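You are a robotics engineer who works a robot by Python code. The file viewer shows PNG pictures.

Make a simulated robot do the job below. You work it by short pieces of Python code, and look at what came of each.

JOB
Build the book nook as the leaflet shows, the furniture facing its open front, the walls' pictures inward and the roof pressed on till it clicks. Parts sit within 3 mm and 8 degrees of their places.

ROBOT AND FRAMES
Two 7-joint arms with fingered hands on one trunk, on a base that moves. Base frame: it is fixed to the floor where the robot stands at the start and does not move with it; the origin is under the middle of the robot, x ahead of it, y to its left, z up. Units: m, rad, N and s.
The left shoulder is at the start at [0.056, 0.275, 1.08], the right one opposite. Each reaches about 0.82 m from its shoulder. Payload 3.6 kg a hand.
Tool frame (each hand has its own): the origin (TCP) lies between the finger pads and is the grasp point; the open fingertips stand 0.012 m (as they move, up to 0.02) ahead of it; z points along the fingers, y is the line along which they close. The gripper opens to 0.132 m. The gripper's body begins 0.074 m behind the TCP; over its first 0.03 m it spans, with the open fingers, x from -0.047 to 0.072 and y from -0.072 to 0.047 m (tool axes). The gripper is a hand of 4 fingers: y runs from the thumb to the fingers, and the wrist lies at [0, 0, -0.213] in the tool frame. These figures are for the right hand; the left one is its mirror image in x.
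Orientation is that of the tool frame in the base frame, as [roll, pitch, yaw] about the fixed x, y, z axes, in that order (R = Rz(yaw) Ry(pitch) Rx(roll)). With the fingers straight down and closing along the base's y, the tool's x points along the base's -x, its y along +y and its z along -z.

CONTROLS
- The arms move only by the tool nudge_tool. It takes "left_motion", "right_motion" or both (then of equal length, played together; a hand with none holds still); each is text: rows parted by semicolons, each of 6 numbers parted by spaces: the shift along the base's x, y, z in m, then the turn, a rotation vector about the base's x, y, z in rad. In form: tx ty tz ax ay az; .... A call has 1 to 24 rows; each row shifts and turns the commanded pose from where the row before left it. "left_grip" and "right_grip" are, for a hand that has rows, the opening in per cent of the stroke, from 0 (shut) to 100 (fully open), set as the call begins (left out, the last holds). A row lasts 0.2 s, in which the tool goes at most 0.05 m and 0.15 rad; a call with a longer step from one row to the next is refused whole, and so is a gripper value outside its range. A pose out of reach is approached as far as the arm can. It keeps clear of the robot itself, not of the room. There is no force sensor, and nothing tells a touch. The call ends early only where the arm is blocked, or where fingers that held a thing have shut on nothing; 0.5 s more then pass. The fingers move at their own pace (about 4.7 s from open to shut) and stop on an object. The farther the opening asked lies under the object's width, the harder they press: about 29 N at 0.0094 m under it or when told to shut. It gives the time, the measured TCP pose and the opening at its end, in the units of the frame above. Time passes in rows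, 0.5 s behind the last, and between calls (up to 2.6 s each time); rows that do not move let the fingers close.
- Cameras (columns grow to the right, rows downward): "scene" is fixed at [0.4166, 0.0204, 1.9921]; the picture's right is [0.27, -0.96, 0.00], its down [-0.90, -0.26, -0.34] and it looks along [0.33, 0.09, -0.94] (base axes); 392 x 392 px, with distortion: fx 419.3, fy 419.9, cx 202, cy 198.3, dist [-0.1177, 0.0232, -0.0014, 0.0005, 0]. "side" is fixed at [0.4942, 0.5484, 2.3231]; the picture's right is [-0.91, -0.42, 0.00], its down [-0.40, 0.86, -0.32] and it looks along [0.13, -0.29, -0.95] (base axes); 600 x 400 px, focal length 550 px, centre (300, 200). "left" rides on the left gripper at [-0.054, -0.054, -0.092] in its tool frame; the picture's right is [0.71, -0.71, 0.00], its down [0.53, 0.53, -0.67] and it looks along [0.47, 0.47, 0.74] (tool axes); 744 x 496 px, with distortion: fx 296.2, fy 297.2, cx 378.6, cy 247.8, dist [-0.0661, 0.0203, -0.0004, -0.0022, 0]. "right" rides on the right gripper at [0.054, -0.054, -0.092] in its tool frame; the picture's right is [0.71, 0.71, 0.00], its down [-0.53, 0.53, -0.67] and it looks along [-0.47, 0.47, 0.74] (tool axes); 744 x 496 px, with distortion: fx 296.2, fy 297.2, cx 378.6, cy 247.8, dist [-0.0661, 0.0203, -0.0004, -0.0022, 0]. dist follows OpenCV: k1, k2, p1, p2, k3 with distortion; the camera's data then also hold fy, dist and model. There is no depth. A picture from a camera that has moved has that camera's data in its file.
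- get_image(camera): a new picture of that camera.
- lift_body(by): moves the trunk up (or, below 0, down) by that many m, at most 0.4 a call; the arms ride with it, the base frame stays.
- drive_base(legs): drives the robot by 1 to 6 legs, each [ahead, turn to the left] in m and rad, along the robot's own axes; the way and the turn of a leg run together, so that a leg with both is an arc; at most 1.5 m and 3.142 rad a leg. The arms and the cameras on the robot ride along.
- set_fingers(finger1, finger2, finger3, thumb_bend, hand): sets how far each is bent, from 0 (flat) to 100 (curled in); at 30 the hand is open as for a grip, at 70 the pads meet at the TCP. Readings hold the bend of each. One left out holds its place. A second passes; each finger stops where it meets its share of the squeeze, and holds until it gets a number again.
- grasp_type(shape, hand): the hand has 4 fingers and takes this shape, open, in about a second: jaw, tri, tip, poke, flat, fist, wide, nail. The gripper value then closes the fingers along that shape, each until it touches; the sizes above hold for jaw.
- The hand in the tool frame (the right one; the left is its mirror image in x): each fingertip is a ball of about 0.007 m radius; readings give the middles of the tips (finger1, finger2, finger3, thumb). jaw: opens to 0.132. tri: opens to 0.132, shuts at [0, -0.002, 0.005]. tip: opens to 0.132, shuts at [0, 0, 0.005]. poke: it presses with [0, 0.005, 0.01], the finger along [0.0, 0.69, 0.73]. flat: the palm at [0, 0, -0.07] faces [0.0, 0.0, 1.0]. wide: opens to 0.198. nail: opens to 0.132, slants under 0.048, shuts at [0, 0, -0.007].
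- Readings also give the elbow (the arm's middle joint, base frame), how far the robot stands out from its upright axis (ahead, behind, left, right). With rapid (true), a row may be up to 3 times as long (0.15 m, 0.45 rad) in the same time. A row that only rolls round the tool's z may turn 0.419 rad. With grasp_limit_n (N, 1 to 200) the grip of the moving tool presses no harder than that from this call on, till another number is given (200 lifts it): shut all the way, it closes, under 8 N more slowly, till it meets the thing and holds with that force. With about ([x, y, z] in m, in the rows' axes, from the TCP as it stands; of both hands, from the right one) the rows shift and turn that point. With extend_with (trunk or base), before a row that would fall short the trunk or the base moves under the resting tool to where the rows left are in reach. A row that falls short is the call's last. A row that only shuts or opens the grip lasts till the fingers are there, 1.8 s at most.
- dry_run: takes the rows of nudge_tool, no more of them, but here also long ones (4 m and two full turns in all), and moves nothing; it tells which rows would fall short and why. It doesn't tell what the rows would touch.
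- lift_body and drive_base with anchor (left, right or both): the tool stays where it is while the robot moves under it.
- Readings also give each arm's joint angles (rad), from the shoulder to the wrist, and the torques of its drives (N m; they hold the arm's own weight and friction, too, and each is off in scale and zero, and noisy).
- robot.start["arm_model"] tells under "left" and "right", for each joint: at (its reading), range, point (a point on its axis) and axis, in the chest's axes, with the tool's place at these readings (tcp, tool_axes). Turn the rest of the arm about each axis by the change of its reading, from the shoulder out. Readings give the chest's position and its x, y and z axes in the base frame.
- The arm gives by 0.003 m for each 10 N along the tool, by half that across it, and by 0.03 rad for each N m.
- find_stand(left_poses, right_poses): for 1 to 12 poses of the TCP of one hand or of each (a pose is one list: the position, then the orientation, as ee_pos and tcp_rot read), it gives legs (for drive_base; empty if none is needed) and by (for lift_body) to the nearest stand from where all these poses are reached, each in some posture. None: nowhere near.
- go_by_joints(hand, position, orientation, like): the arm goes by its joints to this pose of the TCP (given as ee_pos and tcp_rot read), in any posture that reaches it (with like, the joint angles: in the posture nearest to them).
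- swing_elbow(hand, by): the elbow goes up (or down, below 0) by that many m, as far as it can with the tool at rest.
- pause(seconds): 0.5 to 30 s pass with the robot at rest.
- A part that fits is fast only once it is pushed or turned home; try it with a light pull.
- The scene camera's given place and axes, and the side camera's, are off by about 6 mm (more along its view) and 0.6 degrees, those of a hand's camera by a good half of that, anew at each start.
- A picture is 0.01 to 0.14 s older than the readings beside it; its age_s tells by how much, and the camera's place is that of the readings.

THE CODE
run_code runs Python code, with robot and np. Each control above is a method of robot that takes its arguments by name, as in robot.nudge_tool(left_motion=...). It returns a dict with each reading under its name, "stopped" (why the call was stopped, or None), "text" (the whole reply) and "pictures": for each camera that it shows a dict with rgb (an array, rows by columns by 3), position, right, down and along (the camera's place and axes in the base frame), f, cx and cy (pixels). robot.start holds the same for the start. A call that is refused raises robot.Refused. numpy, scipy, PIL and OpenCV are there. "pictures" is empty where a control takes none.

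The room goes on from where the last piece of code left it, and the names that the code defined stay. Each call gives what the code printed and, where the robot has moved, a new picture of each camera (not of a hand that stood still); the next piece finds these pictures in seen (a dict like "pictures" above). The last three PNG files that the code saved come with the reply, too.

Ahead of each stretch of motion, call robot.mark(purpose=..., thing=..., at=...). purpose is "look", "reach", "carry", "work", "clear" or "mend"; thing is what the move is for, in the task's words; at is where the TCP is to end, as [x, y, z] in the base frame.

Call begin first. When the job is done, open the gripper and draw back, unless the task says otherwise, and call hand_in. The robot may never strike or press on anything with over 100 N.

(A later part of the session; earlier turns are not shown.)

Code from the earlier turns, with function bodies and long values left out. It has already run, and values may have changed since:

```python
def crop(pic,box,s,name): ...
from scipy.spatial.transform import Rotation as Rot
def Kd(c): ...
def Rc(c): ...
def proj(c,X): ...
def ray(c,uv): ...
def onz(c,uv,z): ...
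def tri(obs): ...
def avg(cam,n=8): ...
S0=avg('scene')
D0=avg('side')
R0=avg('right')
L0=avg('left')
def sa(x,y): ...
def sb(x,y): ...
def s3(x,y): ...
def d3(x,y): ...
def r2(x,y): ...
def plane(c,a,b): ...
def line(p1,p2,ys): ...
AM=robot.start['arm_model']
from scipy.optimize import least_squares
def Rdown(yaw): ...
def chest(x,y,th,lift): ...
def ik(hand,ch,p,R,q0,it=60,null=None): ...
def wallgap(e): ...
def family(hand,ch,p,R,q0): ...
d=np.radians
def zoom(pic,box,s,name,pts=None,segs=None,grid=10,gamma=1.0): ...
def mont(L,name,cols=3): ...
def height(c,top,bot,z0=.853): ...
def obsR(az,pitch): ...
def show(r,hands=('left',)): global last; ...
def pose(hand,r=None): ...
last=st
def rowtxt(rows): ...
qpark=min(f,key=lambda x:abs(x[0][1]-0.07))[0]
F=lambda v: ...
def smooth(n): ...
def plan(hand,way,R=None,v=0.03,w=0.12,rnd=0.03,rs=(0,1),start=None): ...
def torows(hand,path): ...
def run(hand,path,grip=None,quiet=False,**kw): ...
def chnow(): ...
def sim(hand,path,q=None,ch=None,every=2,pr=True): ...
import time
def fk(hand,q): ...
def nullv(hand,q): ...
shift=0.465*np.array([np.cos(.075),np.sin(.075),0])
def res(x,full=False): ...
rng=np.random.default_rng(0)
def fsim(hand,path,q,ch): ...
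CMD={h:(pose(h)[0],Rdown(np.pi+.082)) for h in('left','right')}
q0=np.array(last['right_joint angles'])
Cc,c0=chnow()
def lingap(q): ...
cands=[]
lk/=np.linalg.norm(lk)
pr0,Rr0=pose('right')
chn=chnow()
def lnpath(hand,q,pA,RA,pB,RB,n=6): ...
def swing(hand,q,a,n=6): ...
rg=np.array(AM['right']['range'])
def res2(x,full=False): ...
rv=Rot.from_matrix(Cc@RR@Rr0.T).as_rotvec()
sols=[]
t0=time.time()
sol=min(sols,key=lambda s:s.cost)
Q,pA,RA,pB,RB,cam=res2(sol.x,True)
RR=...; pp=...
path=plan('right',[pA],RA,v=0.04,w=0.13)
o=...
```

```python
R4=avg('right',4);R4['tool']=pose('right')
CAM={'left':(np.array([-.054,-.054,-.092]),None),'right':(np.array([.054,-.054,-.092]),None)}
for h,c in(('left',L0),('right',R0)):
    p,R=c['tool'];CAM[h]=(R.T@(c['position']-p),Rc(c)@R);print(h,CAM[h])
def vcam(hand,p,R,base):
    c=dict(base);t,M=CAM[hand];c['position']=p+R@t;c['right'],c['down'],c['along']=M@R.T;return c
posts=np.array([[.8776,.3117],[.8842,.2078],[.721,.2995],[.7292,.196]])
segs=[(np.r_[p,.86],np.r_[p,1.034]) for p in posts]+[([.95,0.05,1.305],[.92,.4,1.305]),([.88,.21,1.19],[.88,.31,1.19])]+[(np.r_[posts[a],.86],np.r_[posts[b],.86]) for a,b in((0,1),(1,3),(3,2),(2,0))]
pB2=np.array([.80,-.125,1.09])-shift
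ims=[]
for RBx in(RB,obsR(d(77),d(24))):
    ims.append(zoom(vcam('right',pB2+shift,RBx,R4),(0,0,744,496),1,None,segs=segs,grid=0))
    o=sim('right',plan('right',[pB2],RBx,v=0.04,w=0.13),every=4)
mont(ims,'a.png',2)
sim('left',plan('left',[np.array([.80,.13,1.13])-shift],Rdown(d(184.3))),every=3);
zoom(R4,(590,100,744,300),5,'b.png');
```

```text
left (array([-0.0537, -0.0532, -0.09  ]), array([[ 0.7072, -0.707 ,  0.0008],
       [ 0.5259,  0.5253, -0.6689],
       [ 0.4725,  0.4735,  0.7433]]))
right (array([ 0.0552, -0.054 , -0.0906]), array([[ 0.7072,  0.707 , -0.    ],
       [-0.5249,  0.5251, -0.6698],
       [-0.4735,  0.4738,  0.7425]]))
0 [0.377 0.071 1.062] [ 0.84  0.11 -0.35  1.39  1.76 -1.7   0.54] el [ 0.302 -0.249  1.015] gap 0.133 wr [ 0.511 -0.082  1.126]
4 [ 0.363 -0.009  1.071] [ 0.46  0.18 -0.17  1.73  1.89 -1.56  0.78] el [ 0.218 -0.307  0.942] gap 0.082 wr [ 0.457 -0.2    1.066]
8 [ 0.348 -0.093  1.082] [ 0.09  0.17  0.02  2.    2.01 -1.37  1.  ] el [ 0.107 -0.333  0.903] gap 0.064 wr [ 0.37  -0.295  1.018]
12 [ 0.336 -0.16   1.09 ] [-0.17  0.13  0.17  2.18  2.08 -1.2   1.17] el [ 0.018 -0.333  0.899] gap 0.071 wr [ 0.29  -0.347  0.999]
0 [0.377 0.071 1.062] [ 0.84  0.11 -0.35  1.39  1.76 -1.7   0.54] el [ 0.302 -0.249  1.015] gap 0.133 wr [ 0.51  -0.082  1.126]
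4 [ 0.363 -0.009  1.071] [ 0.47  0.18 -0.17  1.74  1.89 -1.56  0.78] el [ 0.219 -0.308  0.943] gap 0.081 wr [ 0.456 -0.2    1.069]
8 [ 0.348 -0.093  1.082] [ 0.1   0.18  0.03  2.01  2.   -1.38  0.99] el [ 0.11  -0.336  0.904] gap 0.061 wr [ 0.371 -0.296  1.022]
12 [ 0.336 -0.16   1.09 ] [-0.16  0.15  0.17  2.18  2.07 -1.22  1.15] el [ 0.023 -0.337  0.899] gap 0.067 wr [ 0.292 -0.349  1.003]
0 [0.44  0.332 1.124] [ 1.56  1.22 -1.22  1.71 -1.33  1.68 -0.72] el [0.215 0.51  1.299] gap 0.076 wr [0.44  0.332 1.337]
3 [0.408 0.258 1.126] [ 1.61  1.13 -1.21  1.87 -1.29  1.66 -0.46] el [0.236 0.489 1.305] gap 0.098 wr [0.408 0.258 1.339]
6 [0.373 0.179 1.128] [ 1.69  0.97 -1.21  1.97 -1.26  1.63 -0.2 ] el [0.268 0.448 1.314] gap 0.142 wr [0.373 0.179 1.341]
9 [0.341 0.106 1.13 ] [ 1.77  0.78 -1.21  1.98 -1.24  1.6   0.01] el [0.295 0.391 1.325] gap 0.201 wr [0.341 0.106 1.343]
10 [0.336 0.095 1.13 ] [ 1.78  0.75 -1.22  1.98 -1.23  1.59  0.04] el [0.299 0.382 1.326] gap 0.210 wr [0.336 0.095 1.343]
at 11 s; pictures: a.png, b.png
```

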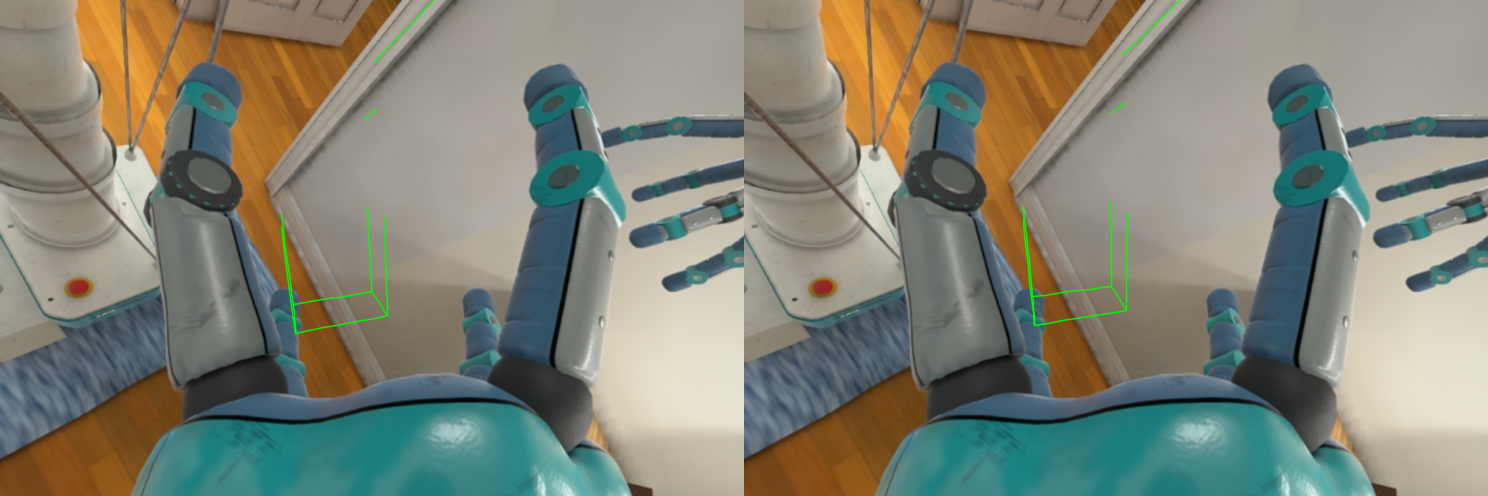

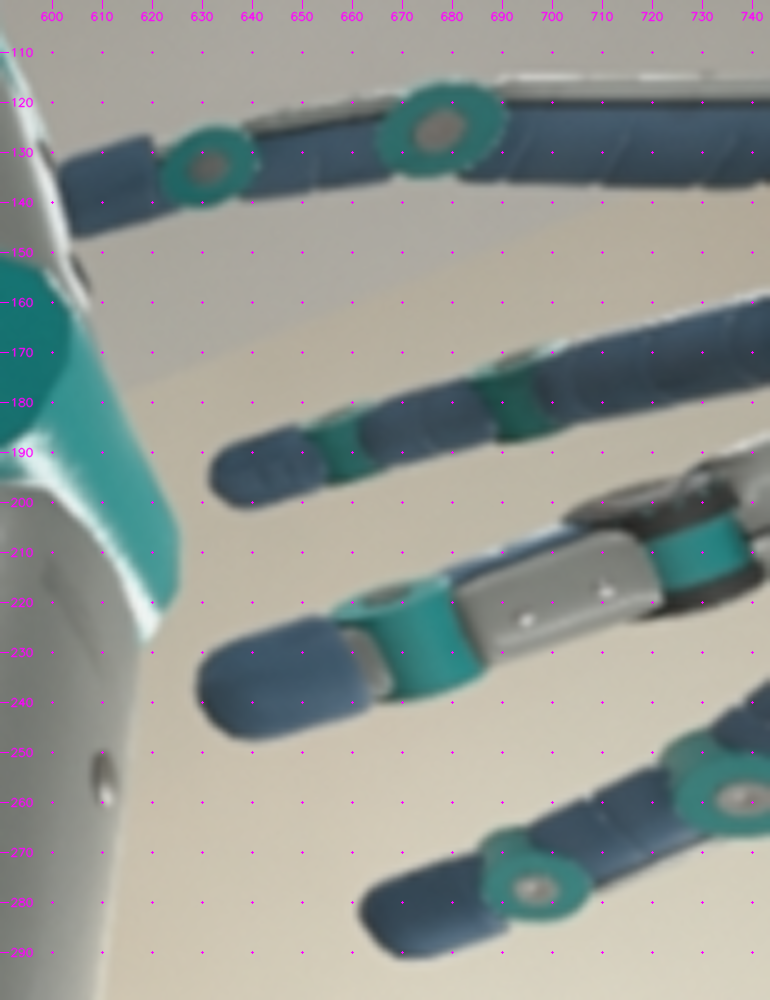

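```python
def resample(hand,p1,R1,n):
    p0,R0_=CMD[hand];rv=Rot.from_matrix(R1@R0_.T).as_rotvec()
    return [(p0+(np.array(p1)-p0)*t,Rot.from_rotvec(rv*t).as_matrix()@R0_) for t in smooth(n)]
RBx=obsR(d(82),d(23));pB2=np.array([.81,-.125,1.09])-shift
PR=resample('right',pB2,RBx,14);PL=resample('left',np.array([.80,.13,1.13])-shift,Rdown(d(184.3)),14)
o=sim('right',PR,every=3)
robot.mark(purpose='reach',thing='stairs',at=[0.80,0.13,1.13])
go=min(wallgap(x[1][3]) for x in o)>0.05
for a,b in((0,8),(8,14)):
    if not go: break
    r=robot.nudge_tool(left_motion=rowtxt(torows('left',PL[a:b])),right_motion=rowtxt(torows('right',PR[a:b])))
    CMD['left']=PL[b-1];CMD['right']=PR[b-1];show(r,('left','right'))
    print('gap',wallgap(r['right_elbow']),'pred',wallgap(o[b-1][1][3]))
    go=r['stopped'] is None and wallgap(r['right_elbow'])>wallgap(o[b-1][1][3])-0.012
if go:
    R5=avg('right',4);R5['tool']=pose('right')
    r=robot.drive_base(legs=[[0.467,0.0]]);show(r,('left','right'))
```

```text
0 [0.378 0.072 1.062] [ 0.85  0.11 -0.35  1.38  1.76 -1.71  0.54] el [ 0.303 -0.248  1.017] gap 0.134 wr [ 0.511 -0.08   1.127]
3 [0.37  0.018 1.068] [ 0.61  0.17 -0.23  1.6   1.85 -1.63  0.71] el [ 0.256 -0.291  0.968] gap 0.095 wr [ 0.484 -0.161  1.089]
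6 [ 0.363 -0.04   1.075] [ 0.37  0.2  -0.1   1.8   1.95 -1.53  0.87] el [ 0.192 -0.323  0.93 ] gap 0.068 wr [ 0.44  -0.237  1.053]
9 [ 0.355 -0.098  1.082] [ 0.14  0.21  0.03  1.96  2.03 -1.41  1.02] el [ 0.123 -0.341  0.908] gap 0.055 wr [ 0.385 -0.301  1.024]
12 [ 0.347 -0.152  1.089] [-0.05  0.19  0.16  2.09  2.1  -1.29  1.16] el [ 0.059 -0.349  0.901] gap 0.052 wr [ 0.327 -0.348  1.008]
13 [ 0.346 -0.16   1.09 ] [-0.08  0.19  0.17  2.11  2.11 -1.27  1.18] el [ 0.05  -0.349  0.901] gap 0.052 wr [ 0.319 -0.354  1.007]
stopped: None t 13.5
  left ee_pos [0.3806, 0.2011, 1.1284]
  left tcp_rot [-3.141, -0.002, -3.059]
  left width 0.1318
  left bend [30.0, 30.0, 30.0, 30.0]
  left fingertips [[-0.073, 0.0007, 0.0056], [0.0005, 0.0729, 0.0057], [0.0721, 0.0004, 0.0056], [-0.0008, -0.0731, 0.0053]]
  left joint angles [1.655, 1.018, -1.189, 1.957, -1.265, 1.655, -0.257]
  left elbow [0.2569, 0.4625, 1.311]
  right ee_pos [0.3579, -0.0608, 1.0794]
  right tcp_rot [-1.161, -1.148, -0.072]
  right width 0.1318
  right bend [30.0, 30.0, 30.0, 30.0]
  right fingertips [[0.0717, -0.0001, 0.0055], [-0.0001, 0.0722, 0.0047], [-0.0729, -0.0005, 0.0057], [0.0002, -0.0729, 0.0047]]
  right joint angles [0.288, 0.222, -0.063, 1.873, 1.986, -1.477, 0.922]
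  right elbow [0.1685, -0.3318, 0.922]
  base [-0.0022, -0.0053, 0.082] out [0.476, 0.26, 0.503, 0.402] chest [0.0044, -0.0044, 1.2059] [0.9966, 0.0815, -0.0137]
gap 0.06083749999999999 pred 0.06233215258097674
stopped: None t 15.2
  left ee_pos [0.3343, 0.0963, 1.1315]
  left tcp_rot [3.141, -0.002, -3.068]
  left width 0.1318
  left bend [30.0, 30.0, 30.0, 30.0]
  left fingertips [[-0.073, 0.0007, 0.0056], [0.0005, 0.0729, 0.0057], [0.0721, 0.0004, 0.0056], [-0.0008, -0.0731, 0.0053]]
  left joint angles [1.784, 0.754, -1.211, 1.981, -1.225, 1.599, 0.044]
  left elbow [0.3004, 0.3837, 1.3282]
  right ee_pos [0.3447, -0.161, 1.0926]
  right tcp_rot [-1.032, -0.712, -0.511]
  right width 0.1318
  right bend [30.0, 30.0, 30.0, 30.0]
  right fingertips [[0.0717, -0.0001, 0.0055], [-0.0001, 0.0722, 0.0047], [-0.0729, -0.0005, 0.0057], [0.0002, -0.0729, 0.0047]]
  right joint angles [-0.082, 0.201, 0.175, 2.126, 2.11, -1.262, 1.192]
  right elbow [0.0493, -0.3531, 0.9009]
  base [-0.0022, -0.0053, 0.082] out [0.422, 0.261, 0.416, 0.429] chest [0.0037, -0.0034, 1.2055] [0.9966, 0.0814, -0.0138]
gap 0.04847749999999995 pred 0.052451246391594764
stopped: None t 18.4
  left ee_pos [0.7963, 0.1345, 1.1308]
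  left tcp_rot [3.141, -0.002, -3.068]
  left width 0.1318
  left bend [30.0, 30.0, 30.0, 30.0]
  left fingertips [[-0.073, 0.0007, 0.0056], [0.0005, 0.0729, 0.0057], [0.0721, 0.0004, 0.0056], [-0.0008, -0.0731, 0.0053]]
  left joint angles [1.782, 0.754, -1.211, 1.981, -1.225, 1.599, 0.044]
  left elbow [0.7628, 0.4205, 1.3287]
  right ee_pos [0.8063, -0.1227, 1.0914]
  right tcp_rot [-1.027, -0.708, -0.512]
  right width 0.1318
  right bend [30.0, 30.0, 30.0, 30.0]
  right fingertips [[0.0717, -0.0001, 0.0055], [-0.0001, 0.0722, 0.0047], [-0.0729, -0.0005, 0.0057], [0.0002, -0.0729, 0.0047]]
  right joint angles [-0.084, 0.197, 0.173, 2.126, 2.114, -1.26, 1.19]
  right elbow [0.5108, -0.3129, 0.9023]
  base [0.4594, 0.034, 0.081] out [0.421, 0.26, 0.416, 0.429] chest [0.4658, 0.0348, 1.2045] [0.9966, 0.0816, -0.0135]
at 18 s; pictures: scene, right, left, side
```

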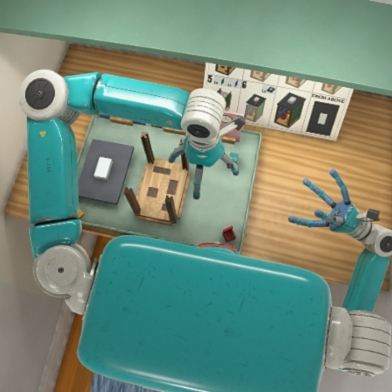

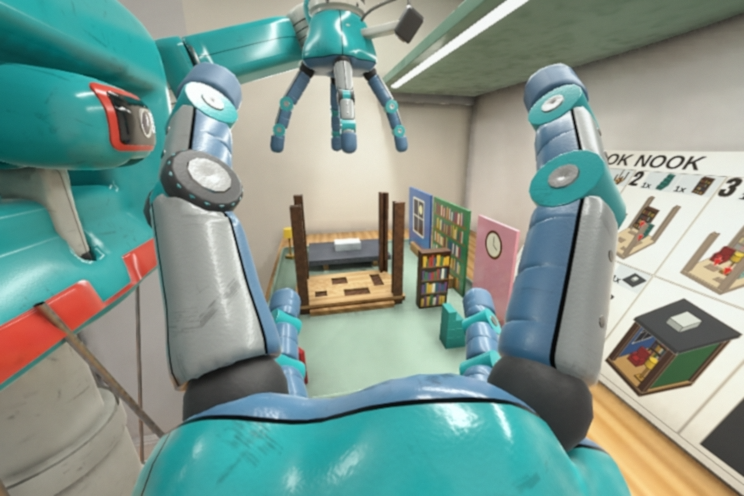

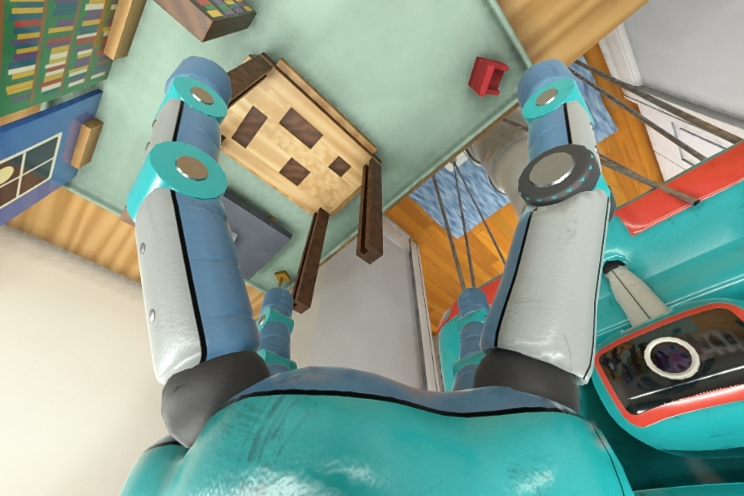

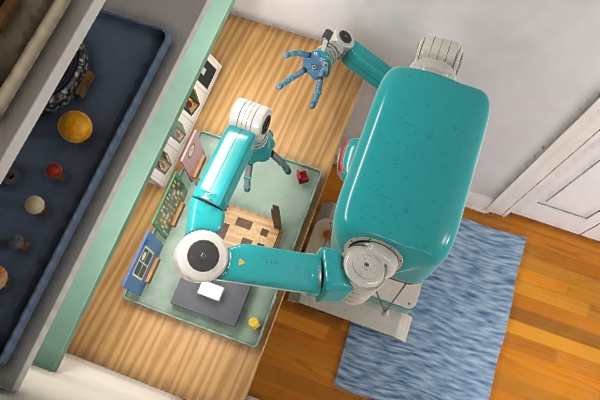

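```python
def snap(h,n=8):
    c=avg(h,n);c['tool']=pose(h);c['cmd']=CMD[h];c['tips']=np.array(last[h+'_fingertips']);c['q']=np.array(last[h+'_joint angles']);return c
R6=snap('right',16);L1=snap('left',12)
for c in(L1,R6):
    p,R=c['tool'];print(R.T@(c['position']-p),Rc(c)@R)
zoom(R6,(270,175,530,385),5,'a.png',gamma=.8)
zoom(L1,(210,40,400,325),4,'b.png',gamma=.8)
zoom(R6,(595,140,744,410),5,'c.png',grid=0);
```

```text
[-0.0543 -0.053  -0.0911] [[ 0.7067 -0.7075 -0.0001]
 [ 0.5257  0.5253 -0.6692]
 [ 0.4735  0.4729  0.7431]]
[ 0.0552 -0.0543 -0.0919] [[ 0.7075  0.7068 -0.0007]
 [-0.5264  0.5263 -0.6678]
 [-0.4716  0.4728  0.7444]]
at 18 s; pictures: a.png, b.png, c.png
```

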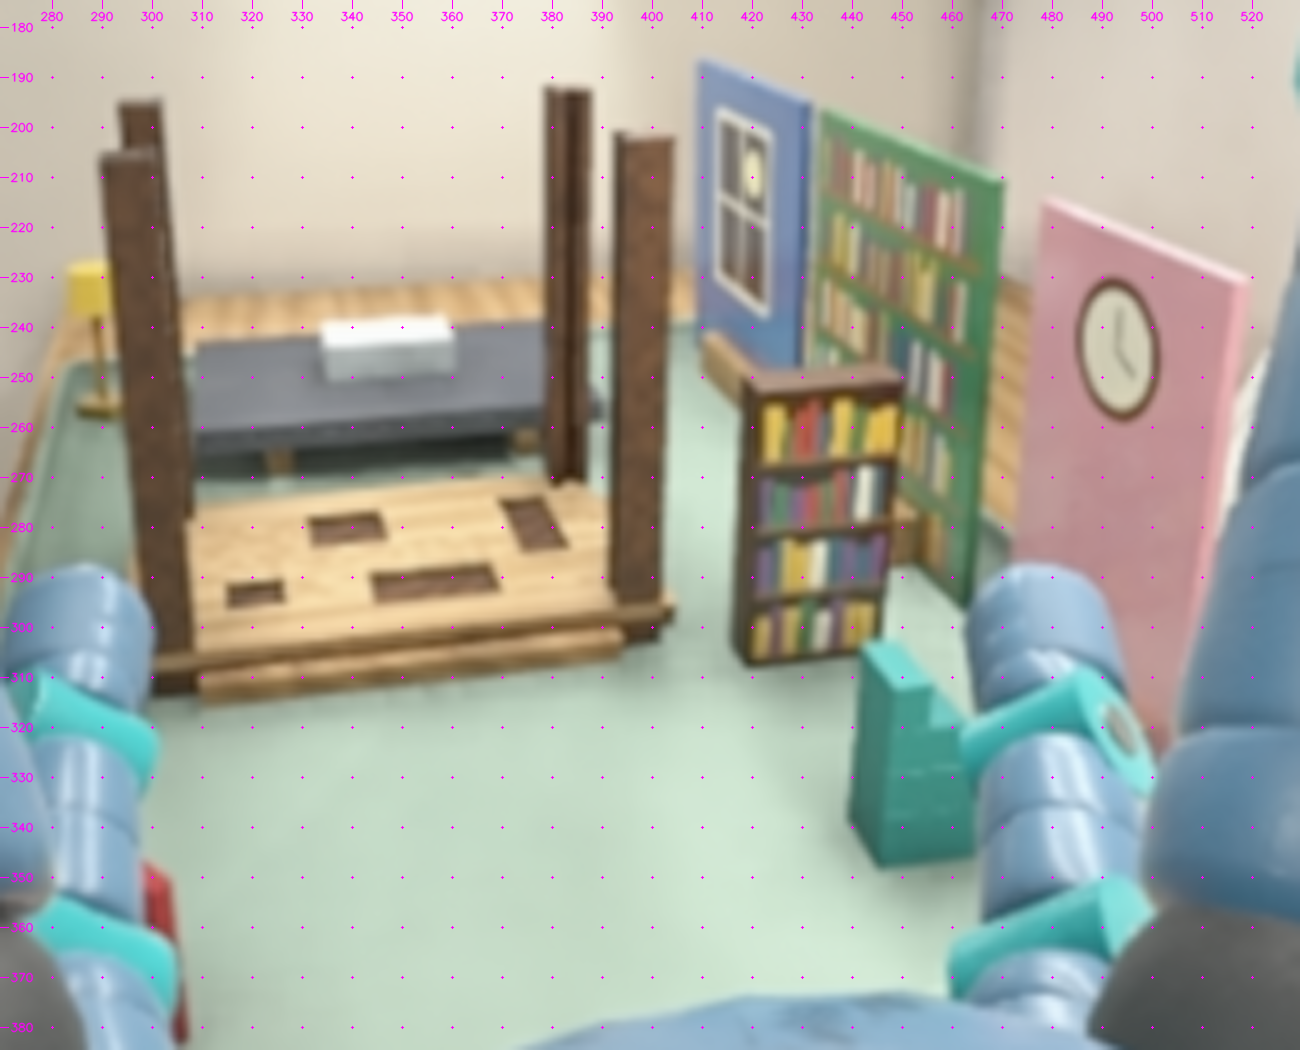

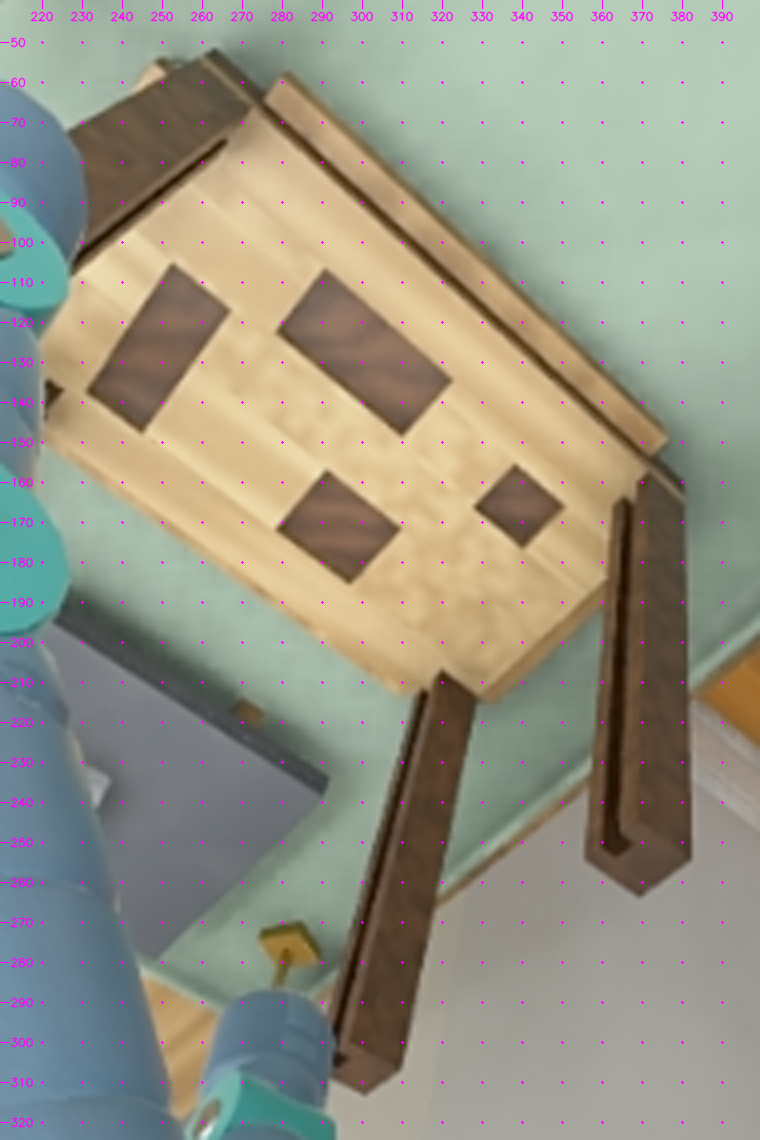

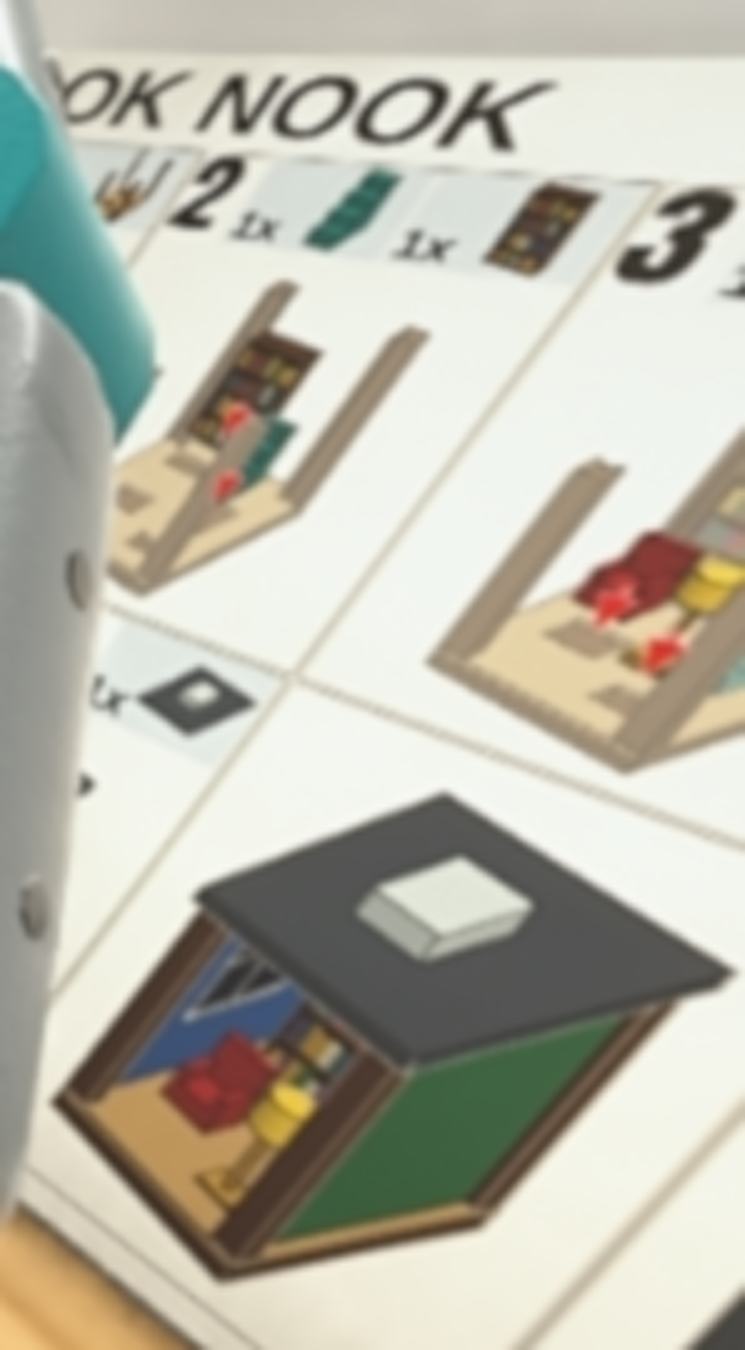

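```python
mont([zoom(L1,(345,232,395,272),12,None,grid=5,gamma=.6),zoom(L1,(462,50,517,102),10,None,grid=5,gamma=.7),zoom(L1,(150,0,270,50),5,None,gamma=.7),zoom(L1,(280,285,330,325),12,None,grid=5,gamma=.6)],'a.png',2)
zoom(L1,(0,0,170,230),5,'b.png',gamma=.8)
zoom(R6,(255,0,555,165),5,'c.png',gamma=.9);
```

```text
at 18 s; pictures: a.png, b.png, c.png
```

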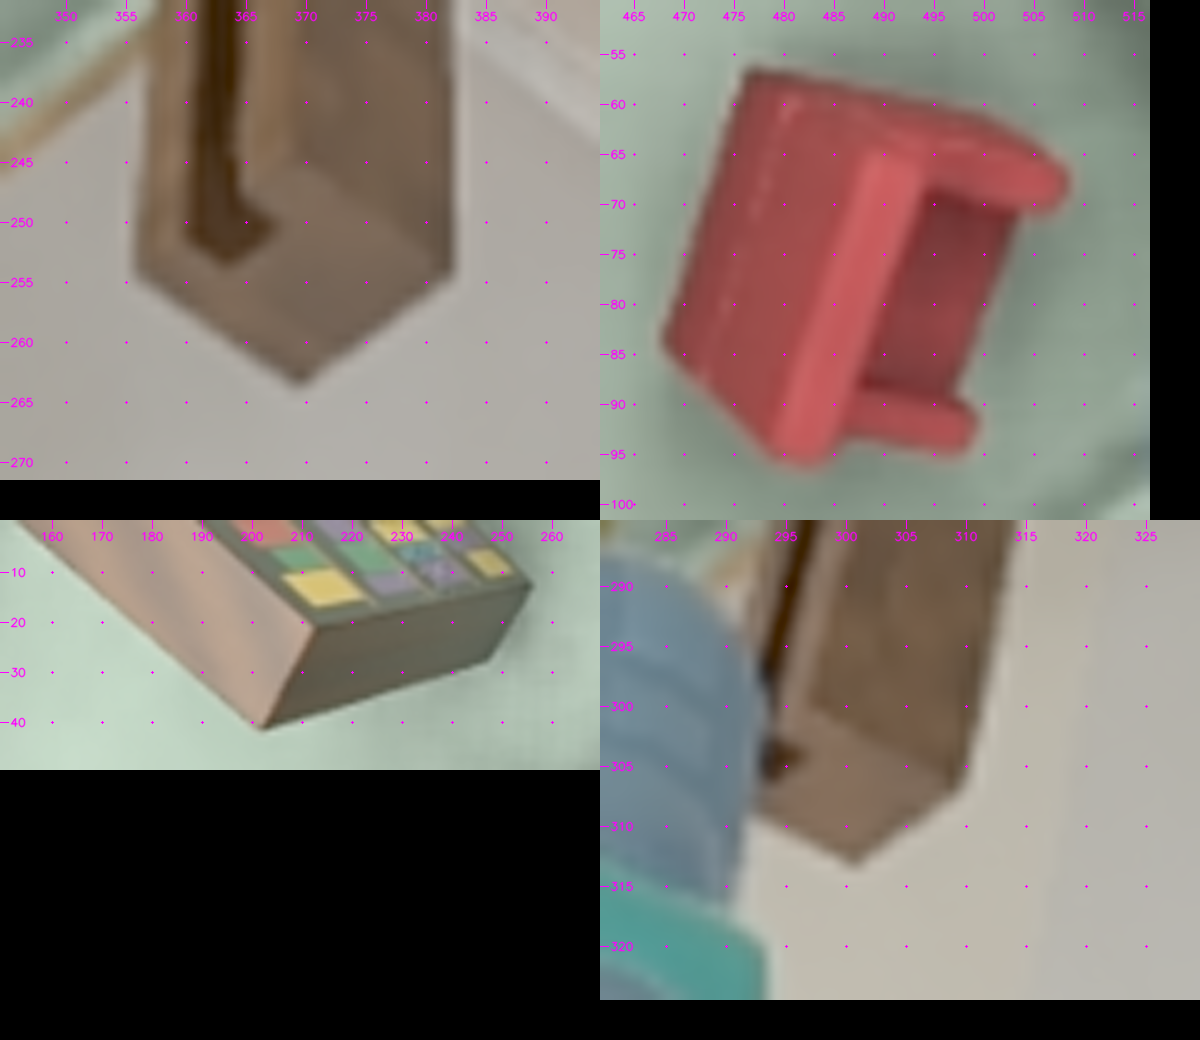

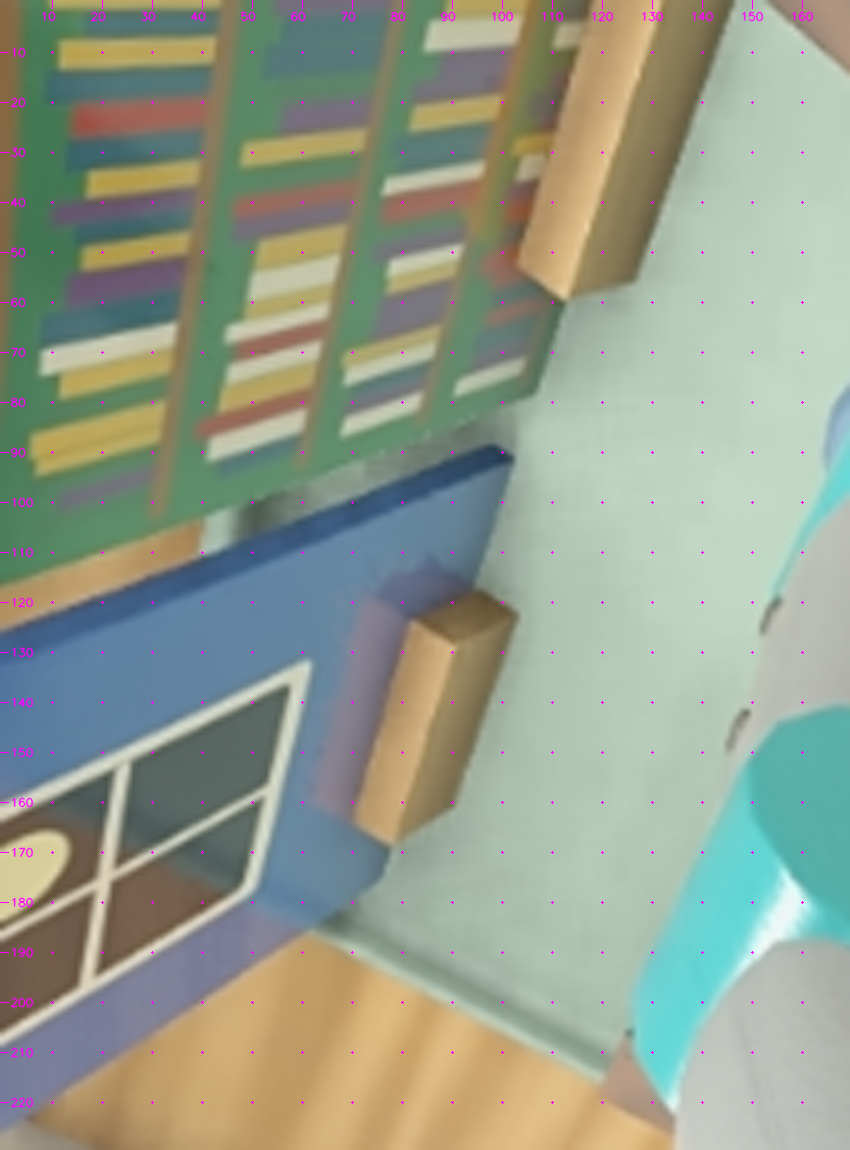

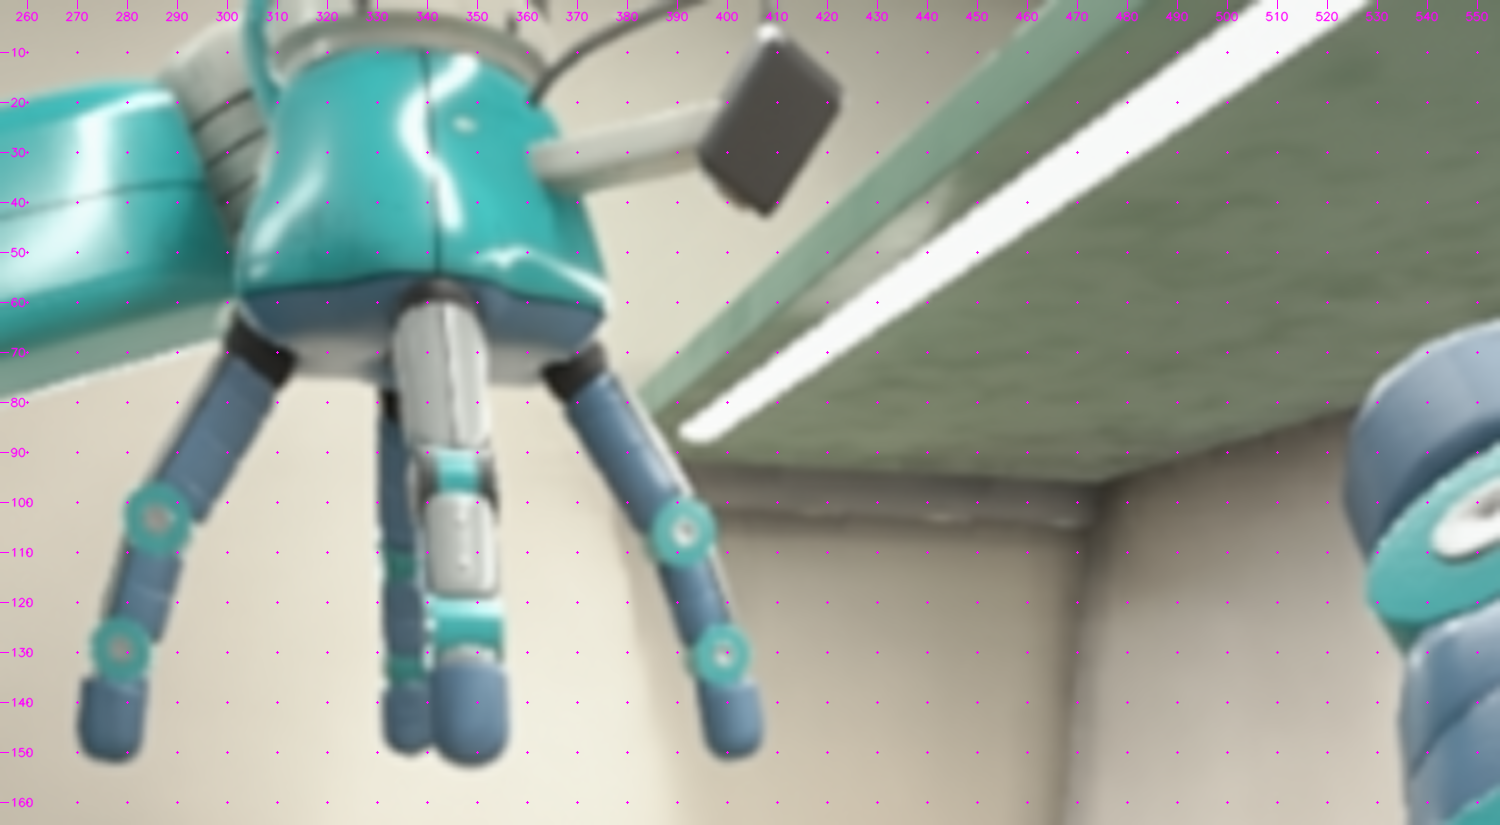

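```python
src=r'''
import numpy as np, cv2
from scipy.spatial.transform import Rotation as Rot
from scipy.optimize import least_squares
from scipy.ndimage import map_coordinates
def rz(a): c,s=np.cos(a),np.sin(a);return np.array([[c,-s,0],[s,c,0],[0,0,1]])
def rv2(v): return cv2.Rodrigues(np.array(v,float))[0]
def prism(poly,z0,z1):
    poly=np.array(poly,float);n=len(poly);return np.r_[np.c_[poly,np.full(n,z0)],np.c_[poly,np.full(n,z1)]]
def rect(a,b,cx=0,cy=0): return [(cx+a/2,cy-b/2),(cx-a/2,cy-b/2),(cx-a/2,cy+b/2),(cx+a/2,cy+b/2)]
def edges(V):
    n=len(V)//2
    top=[(n+i,n+(i+1)%n) for i in range(n)]
    if np.linalg.norm(V[0]-V[n])<5e-4: return top
    return top+[(i,(i+1)%n) for i in range(n)]+[(i,i+n) for i in range(n)]
def faces(V):
    n=len(V)//2
    if np.linalg.norm(V[0]-V[n])<5e-4: return []
    return [V[:n],V[n:]]+[V[[i,(i+1)%n,n+(i+1)%n,n+i]] for i in range(n)]
def occluded(o,X,FS,eps=0.0008):
    D=X-o;L=np.linalg.norm(D,axis=1);D=D/L[:,None];occ=np.zeros(len(X),bool)
    for f in FS:
        n=np.cross(f,np.roll(f,-1,0)).sum(0);ln=np.linalg.norm(n)
        if ln<1e-10: continue
        n/=ln;den=D@n;den[np.abs(den)<1e-9]=1e-9;t=((f[0]-o)@n)/den
        m=(t>0)&(t<L-eps)&~occ
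        if not m.any(): continue
        k=[i for i in range(3) if i!=np.argmax(np.abs(n))];H=(o+D[m]*t[m,None])[:,k];g=f[:,k];ins=np.zeros(len(H),bool)
        for a,b in zip(g,np.roll(g,-1,0)):
            if a[1]!=b[1]: ins^=((a[1]>H[:,1])!=(b[1]>H[:,1]))&(H[:,0]<(b[0]-a[0])*(H[:,1]-a[1])/(b[1]-a[1])+a[0])
        occ[np.where(m)[0][ins]]=True
    return occ
def pj(c,o,M,X):
    Y=(X-o)@M.T;z=np.maximum(Y[:,2],1e-4);x=Y[:,0]/z;y=Y[:,1]/z
    k1,k2,p1,p2,k3=c.get('dist',np.zeros(5));r=x*x+y*y;g=1+k1*r+k2*r*r
    return np.c_[c['f']*(x*g+2*p1*x*y+p2*(r+2*x*x))+c['cx'],c.get('fy',c['f'])*(y*g+p1*(r+2*y*y)+2*p2*x*y)+c['cy']]
'''
open('geo.py','w').write(src);exec(src)
PAR={};PRI={}
def par(n,v,s): PAR[n]=np.array(v,float).ravel();PRI[n]=(PAR[n].copy(),np.ones(len(PAR[n]))*s)
for c_,st_,sr in(('left',.003,.005),('right',.003,.005),('scene',.007,.01),('side',.007,.01)): par('cam_'+c_,np.zeros(6),np.array([st_]*3+[sr]*3))
par('tray',[.853],.02)
par('nook',[.803,.254,.868,.075],.05)
par('post',[.078,.052,.016,.016,.165],.01) # centre u, v, size u, v, height
par('groove',[.0055,.004,0,0],.002) # width, depth, offset of side groove, of back groove
par('mk_case',[.056,.0145,.016,.05],.01);par('mk_stairs',[.013,-.028,.04,.024],.01);par('mk_chair',[-.015,.024,.026,.026],.01);par('mk_lamp',[-.047,-.025,.018,.018],.01)
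par('d_case',[.016,.05,.1],.01);par('d_stairs',[.04,.024,.055],.01);par('d_chair',[.026,.026,.034,.005],.01);par('d_lamp',[.018,.004,.012,.056,.075],.01)
par('d_wall',[.004,.094,.147,.16],np.array([.002,.01,.01,.01]));par('d_roof',[.18,.124,.012,.05,.032,.016],.01)
# poses: x,y,yaw (local +x = back side), dz, tilt x, tilt y
fl=np.array([.05,.05,.5,1e-5,1e-5,1e-5]);fw=np.array([.05,.05,.5,1e-5,1e-5,.1])
par('p_case',[.95,.187,.075+np.pi/2,0,0,0],fl);par('p_stairs',[.95,.08,.075+np.pi,0,0,0],fl);par('p_chair',[.73,.035,.7,0,0,0],fl);par('p_lamp',[.679,.472,.5,0,0,0],fl)
par('p_pink',[1.013,.128,.075,0,0,0],fw);par('p_green',[1.0,.28,.075,0,0,0],fw);par('p_blue',[.986,.446,.075,0,0,0],fw);par('p_roof',[.808,.43,.075,.018,0,0],np.array([.05,.05,.5,.02,1e-5,1e-5]))
def local(P,n):
    if n=='case': a,b,h=P['d_case'];return {'case':prism(rect(a,b),0,h)}
    if n=='stairs':
        a,b,h=P['d_stairs'];N=4;poly=[(a/2,0),(-a/2,0)]
        for i in range(N): poly+=[(-a/2+a*i/N,h*(i+1)/N),(-a/2+a*(i+1)/N,h*(i+1)/N)]
        return {'stairs':prism(poly,-b/2,b/2)[:,[0,2,1]]}
    if n=='chair':
        a,b,h,t=P['d_chair'];return {'chair':prism(rect(a,b),0,.012),'chairback':prism(rect(t,b,a/2-t/2),.012,h)}
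    if n=='lamp':
        a,t,r,z0,z1=P['d_lamp'];an=np.arange(16)*np.pi/8
        return {'lamp':prism(rect(a,a),0,t),'lampshade':prism(np.c_[r*np.cos(an),r*np.sin(an)],z0,z1)}
    if n in('pink','green','blue'):
        t,w1,w2,h=P['d_wall'];return {n:prism(rect(t,w1 if n=='pink' else w2),0,h)}
    if n=='roof':
        a,b,t,c,e,h=P['d_roof'];return {'roof':prism(rect(a,b),0,t),'roofbox':prism(rect(c,e),t,t+h)}
def nooklocal(P):
    U,V,a,b,h=P['post'];gw,gd,o1,o2=P['groove'];O={}
    for nm,su,sv in(('FR',-1,-1),('FL',-1,1),('BR',1,-1),('BL',1,1)):
        u0,u1,v0,v1=U-a/2,U+a/2,V-b/2,V+b/2
        poly=[(u0,v0),(u0,V+o1-gw/2),(u0+gd,V+o1-gw/2),(u0+gd,V+o1+gw/2),(u0,V+o1+gw/2),(u0,v1),(u1,v1),(u1,v0)]
        if su>0: poly+=[(U+o2+gw/2,v0),(U+o2+gw/2,v0+gd),(U+o2-gw/2,v0+gd),(U+o2-gw/2,v0)]
        O[nm]=prism(np.array(poly)*[su,sv],0,h)
    for m in('case','stairs','chair','lamp'):
        u,v,a_,b_=P['mk_'+m];O['mk_'+m]=prism(rect(a_,b_,u,v),0,0.0001)
    return O
ITEMS=['case','stairs','chair','lamp','pink','green','blue','roof']
VIEWS={};STATE={n:'p_'+n for n in ITEMS}
NOM={'left':(np.array([-.054,-.054,-.0915]),np.array([[.7071,-.7071,0],[.5257,.5257,-.6688],[.4729,.4729,.7434]])),'right':(np.array([.054,-.054,-.0915]),np.array([[.7071,.7071,0],[-.5257,.5257,-.6688],[-.4729,.4729,.7434]]))}
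def addview(name,c,cam,sp=.0005,sr=.001,toolview=None,mask=None):
    v=dict(c=c,cam=cam,state=dict(STATE),pts=[],E=None,toolview=toolview or name,mask=mask,skip=set())
    if cam in NOM:
        t,M=NOM[cam];Rt=Rc(c).T@M;Rt=Rot.from_matrix([Rt,c['tool'][1]]).mean().as_matrix()
        v['tp']=(c['position']-Rt@t+c['tool'][0])/2;v['tR']=Rt;par('v_'+name,np.zeros(6),np.array([sp]*3+[sr]*3))
    VIEWS[name]=v
def toolpose(P,name):
    v=VIEWS[name];e=P['v_'+name];return v['tp']+e[:3],rv2(e[3:])@v['tR']
def campose(P,name):
    v=VIEWS[name];e=P['cam_'+v['cam']]
    if v['cam'] in NOM:
        p,R=toolpose(P,name);t,M=NOM[v['cam']];return p+R@(t+e[:3]),M@rv2(e[3:]).T@R.T
    return v['c']['position']+e[:3],Rc(v['c'])@rv2(e[3:]).T
def itempose(P,key,tv=None):
    x=P[key];R=rz(x[2])@rv2([x[4],x[5],0])
    if key[0]=='p': return np.array([x[0],x[1],P['tray'][0]+x[3]]),R
    if key[0]=='n': N=P['nook'];Rn=rz(N[3]);return N[:3]+Rn@[x[0],x[1],x[3]],Rn@R
    p,Rt=toolpose(P,tv) if isinstance(tv,str) else tv
    Rt=Rt@np.diag([1,-1,-1]);return p+Rt@[x[0],x[1],x[3]],Rt@R
def world(P,state=None,tv=None):
    state=state or STATE;N=P['nook'];Rn=rz(N[3]);O={k:V@Rn.T+N[:3] for k,V in nooklocal(P).items()}
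    for n,key in state.items():
        if key is None: continue
        p,R=itempose(P,key,tv)
        for k,V in local(P,n).items(): O[k]=V@R.T+p
    return O
def cal(name):
    c=dict(VIEWS[name]['c']);o,M=campose(PAR,name);c['position']=o;c['right'],c['down'],c['along']=M;return c
def vres(P,name,O=None):
    v=VIEWS[name];o,M=campose(P,name);O=O or world(P,v['state'],v['toolview']);out=[np.zeros(0)]
    if v['pts']:
        X=np.array([O[k][i] for k,i,uv,s in v['pts']]);out.append(((pj(v['c'],o,M,X)-np.array([p[2] for p in v['pts']]))/np.array([p[3] for p in v['pts']])[:,None]).ravel())
    if v['E'] is not None:
        E=v['E'];A=np.vstack([O[k] for k in E['keys']]);X=A[E['i']]*(1-E['t'])[:,None]+A[E['j']]*E['t'][:,None]
        out.append(((pj(v['c'],o,M,X)-E['uv'])*E['n']).sum(1)/E['s'])
    return np.concatenate(out)
def solve(keys=None,views=None,it=8,cauchy=1.0,pr=True):
    global COV
    keys=keys or list(PAR);views=views or list(VIEWS);idx={};n=0
    for k in keys: idx[k]=n;n+=len(PAR[k])
    for _ in range(it):
        H=np.zeros((n,n));g=np.zeros(n);rep={}
        for k in keys:
            m,s=PRI[k];sl=slice(idx[k],idx[k]+len(m));H[sl,sl]+=np.diag(1/s**2);g[sl]+=(PAR[k]-m)/s**2
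        cache={}
        for name in views:
            v=VIEWS[name];O=world(PAR,v['state'],v['toolview']);r=vres(PAR,name,O)
            if not len(r): continue
            w=1/(1+(r/cauchy)**2);cols=[];J=[];held=any(x and x[0]=='h' for x in v['state'].values());sk=(tuple(v['state'].values()),v['toolview'] if held else '')
            for k in keys:
                if k[:2]=='v_' and k[2:] not in(name,v['toolview']): continue
                if k[:4]=='cam_' and k[4:]!=v['cam']: continue
                if k[:2] in('p_','h_','n_') and k not in v['state'].values(): continue
                for i in range(len(PAR[k])):
                    if PRI[k][1][i]<2e-5: continue
                    PAR[k][i]+=1e-6
                    if k[:4]=='cam_' or (k[:2]=='v_' and not held): O2=O
                    else:
                        if (sk,k,i) not in cache: cache[sk,k,i]=world(PAR,v['state'],v['toolview'])
                        O2=cache[sk,k,i]
                    J.append((vres(PAR,name,O2)-r)/1e-6);PAR[k][i]-=1e-6;cols.append(idx[k]+i)
            rep[name]=(len(r),round(float(np.median(np.abs(r))),2))
            if J: J=np.array(J);H[np.ix_(cols,cols)]+=(J*w)@J.T;g[cols]+=(J*w)@r
        dx=-np.linalg.solve(H,g)
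        for k in keys: PAR[k]+=dx[idx[k]:idx[k]+len(PAR[k])]
    sd=np.sqrt(np.diag(np.linalg.inv(H)));COV={k:sd[idx[k]:idx[k]+len(PAR[k])] for k in keys}
    if pr: print(rep)
def rep(*ks):
    for k in ks or PAR: print(k,(PAR[k]*1e3).round(1),'+-',(COV.get(k,np.zeros(0))*1e3).round(1))
addview('S0',S0,'scene');addview('D0',D0,'side');addview('L1',L1,'left');addview('R6',R6,'right');addview('L0',L0,'left',.002,.003)
def zp(box,s): return lambda X,Y:(box[0]+(X+.5)/s-.5,box[1]+(Y+.5)/s-.5)
def addpts(name,f,D,s=.5):
    for k,L in D.items():
        for i,xy in L.items(): VIEWS[name]['pts'].append((k,i,f(*xy) if f else xy,s))
q4=lambda *a:{4+i:x for i,x in enumerate(a) if x}
addpts('L1',zp((210,40),4),{'mk_case':q4((173,263),(231,310),(141,433),(87,390)),'mk_stairs':q4((325,268),(453,380),(402,435),(276,330)),'mk_chair':q4((327,470),(401,529),(349,584),(277,529)),'mk_lamp':q4((516,464),(565,506),(522,548),(474,507)),'roof':{5:(326,795),1:(329,778)},'FR':{5:(650,472)},'FL':{0:(443,670)}})
addpts('L1',None,{'FR':{8:(355.6,254.5),15:(369.5,264),14:(382.4,254.6),13:(369.3,245.2)},'FL':{14:(300.7,313.6),15:(309.8,307),8:(297,300)},'case':{6:(201.8,41.6),3:(0,0)},'blue':{1:(102.5,91.2),0:(98.5,88.3),2:(76.2,175.6)},'green':{2:(106.8,78.2)},'chair':{0:(476.3,56),3:(467.6,84.5)},'chairback':{7:(479,96)}})
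VIEWS['L1']['pts']=[p for p in VIEWS['L1']['pts'] if p[0]!='case']
addpts('L1',None,{'case':{7:(201.8,41.6),6:(212.6,21.2),2:(256.3,12.8),3:(247,27.6)}})
addpts('R6',zp((270,175),5),{'mk_case':q4((569,547),(523,551),(498,498),(545,495)),'mk_stairs':q4((501,592),(374,602),(370,572),(490,564)),'mk_chair':q4((387,541),(310,546),(307,516),(381,511)),'mk_lamp':q4((286,603),(227,608),(226,583),(285,579)),
 'FR':{14:(99,160),13:(160,157)},'BR':{17:(626,141),18:(676,138)},'FL':{15:(118,105),8:(162,102)},'BL':{17:(544,86),19:(592,89)},'case':{2:(746,667),6:(756,387),5:(903,380),7:(742,370)},'stairs':{10:(880,868),0:(849,818),19:(892,692),9:(861,644)},'pink':{5:(1235,283),6:(1040,201)},'green':{5:(996,185),6:(820,110)},'blue':{6:(696,61),5:(805,102)},'roofbox':{5:(329,343),4:(455,337),1:(329,381),6:(321,320),7:(445,316)}},.7)
addpts('D0',zp((180,140),7),{'mk_case':q4((305,578),(348,591),(299,707),(257,692)),'mk_stairs':q4((408,538),(512,574),(490,631),(385,592)),'mk_chair':q4((439,681),(508,703),(481,769),(413,744)),'mk_lamp':q4((577,616),(626,632),(607,678),(559,660))})
addpts('S0',zp((110,110),7),{'mk_case':q4((426,415),(418,455),(301,432),(312,393)),'mk_stairs':q4((477,496),(456,596),(398,584),(421,486)),'mk_chair':q4((338,548),(324,614),(257,600),(273,536))})
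addpts('S0',sa,{'roof':q4((335,385),(268,610),(100,580),(172,357)),'blue':{6:(148,155),5:(353,186)},'green':{6:(378,194),5:(595,226)},'pink':{6:(636,238),5:(773,259)},'roofbox':q4((248,434),(225,513),(176,504),(199,426))},.7)
addpts('D0',sb,{'roof':q4((322,593),(572,683),(500,862),(245,768)),'blue':{6:(55,706),5:(159,483)},'green':{6:(170,454),5:(269,249)},'pinks':{},'pink':{6:(286,204),5:(346,81)},'roofbox':q4((371,680),(457,712),(436,763),(349,730))},.7)
addpts('S0',None,{'stairs':{19:(236.2,161),10:(235,169),0:(226.6,167.8)},'case':{6:(197.9,146.6),2:(198.6,162),7:(191.8,145.8),4:(196.3,130.3)},'chair':{1:(235.7,237.8),2:(226.3,242.2)},'lamp':{1:(84.3,213.6),2:(78.6,218.8)}})
addpts('D0',None,{'stairs':{9:(228.3,161.6),0:(231,168.8),1:(216.5,163.2),19:(232,154)},'case':{4:(194.4,182.8),0:(201,195)},'chair':{2:(308.6,181.2),3:(299,183.8)}})
addpts('L0',None,{'lamp':q4((110.8,40.2),(125.7,31.4),(142.8,55),(128.2,62.2)),'roof':{6:(50.3,34.6),2:(61.6,34)}})
t0=time.time();solve(cauchy=30,it=4);solve(cauchy=2,it=4);print(time.time()-t0);rep()
```

```text
{'S0': (74, 0.29), 'D0': (76, 0.31), 'L1': (76, 0.2), 'R6': (86, 0.31), 'L0': (12, 0.43)}
{'S0': (74, 0.29), 'D0': (76, 0.3), 'L1': (76, 0.2), 'R6': (86, 0.3), 'L0': (12, 0.4)}
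1.3020379543304443
cam_left [ 0.   0.7 -1.8  1.  -0.3 -2.9] +- [2.2 2.2 2.1 2.3 2.3 3.3]
cam_right [-0.3  0.6 -2.1 -2.6 -0.9 -1.9] +- [2.2 2.2 2.3 3.  2.7 2.8]
cam_scene [ 0.3  5.8 -7.8  3.5 -2.6  4.3] +- [5.4 5.2 4.  4.3 4.7 3.7]
cam_side [ 0.7 -1.5  3.9  3.6 -6.7 -6.5] +- [5.8 5.6 4.9 3.7 4.1 3.5]
tray [868.] +- [2.8]
nook [803.8 259.6 882.6  74.7] +- [2.3 2.4 2.7 4.3]
post [ 78.2  51.2  15.6  15.9 160.4] +- [0.5 0.4 0.3 0.4 0.8]
groove [ 5.5  4.  -0.  -0. ] +- [2. 2. 2. 2.]
mk_case [56.4 14.  18.2 49.8] +- [0.6 0.7 0.4 0.6]
mk_stairs [ 12.3 -27.3  44.3  23.8] +- [0.5 0.6 0.5 0.5]
mk_chair [-13.9  24.   28.2  27.8] +- [0.5 0.6 0.5 0.6]
mk_lamp [-49.8 -22.3  20.   20.1] +- [0.5 0.6 0.5 0.6]
d_case [17.1 49.1 99. ] +- [0.4 0.8 0.8]
d_stairs [45.3 23.9 55.2] +- [1.6 1.  0.9]
d_chair [27.9 27.9 45.7  5. ] +- [ 1.1  0.6  1.8 10. ]
d_lamp [20.1  4.4 12.  56.  75. ] +- [ 0.4  2.4 10.  10.  10. ]
d_wall [  4.   93.1 147.2 157.6] +- [0.5 1.6 1.  1. ]
d_roof [180.  125.   11.6  60.1  35.2  20. ] +- [1.3 1.2 0.7 1.1 1.3 1.3]
p_case [ 942.4  195.1 1631.6    0.     0.     0. ] +- [ 2.4  2.3 14.3  0.   0.   0. ]
p_stairs [ 948.7   89.4 3174.1    0.     0.     0. ] +- [ 2.4  2.4 26.4  0.   0.   0. ]
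p_chair [728.1  42.9 726.9   0.    0.    0. ] +- [ 2.2  2.2 21.6  0.   0.   0. ]
p_lamp [ 672.5  464.3 1118.     0.     0.     0. ] +- [ 2.7  3.  15.7  0.   0.   0. ]
p_pink [1010.2  134.7   83.6    0.     0.     2.3] +- [15.   2.7 15.7  0.   0.  94.5]
p_green [1002.8  284.4   81.3    0.     0.   -23.5] +- [ 2.7  2.5 10.4  0.   0.   8.2]
p_blue [989.7 449.2  79.7   0.    0.  -22.6] +- [2.8 2.9 5.3 0.  0.  7.2]
p_roof [810.1 435.4  80.   13.7   0.    0. ] +- [2.6 2.7 6.5 1.4 0.  0. ]
v_L1 [-0.   0.   0.  -0.1 -0.   0.2] +- [0.5 0.5 0.5 1.  1.  1. ]
v_R6 [-0.  -0.  -0.  -0.1 -0.  -0.1] +- [0.5 0.5 0.5 1.  1.  1. ]
v_L0 [ 0.  -0.2  0.1  0.1 -0.2 -0.7] +- [1.6 1.6 1.7 2.8 2.8 2.9]
at 18 s; pictures: none, as the robot has not moved
```

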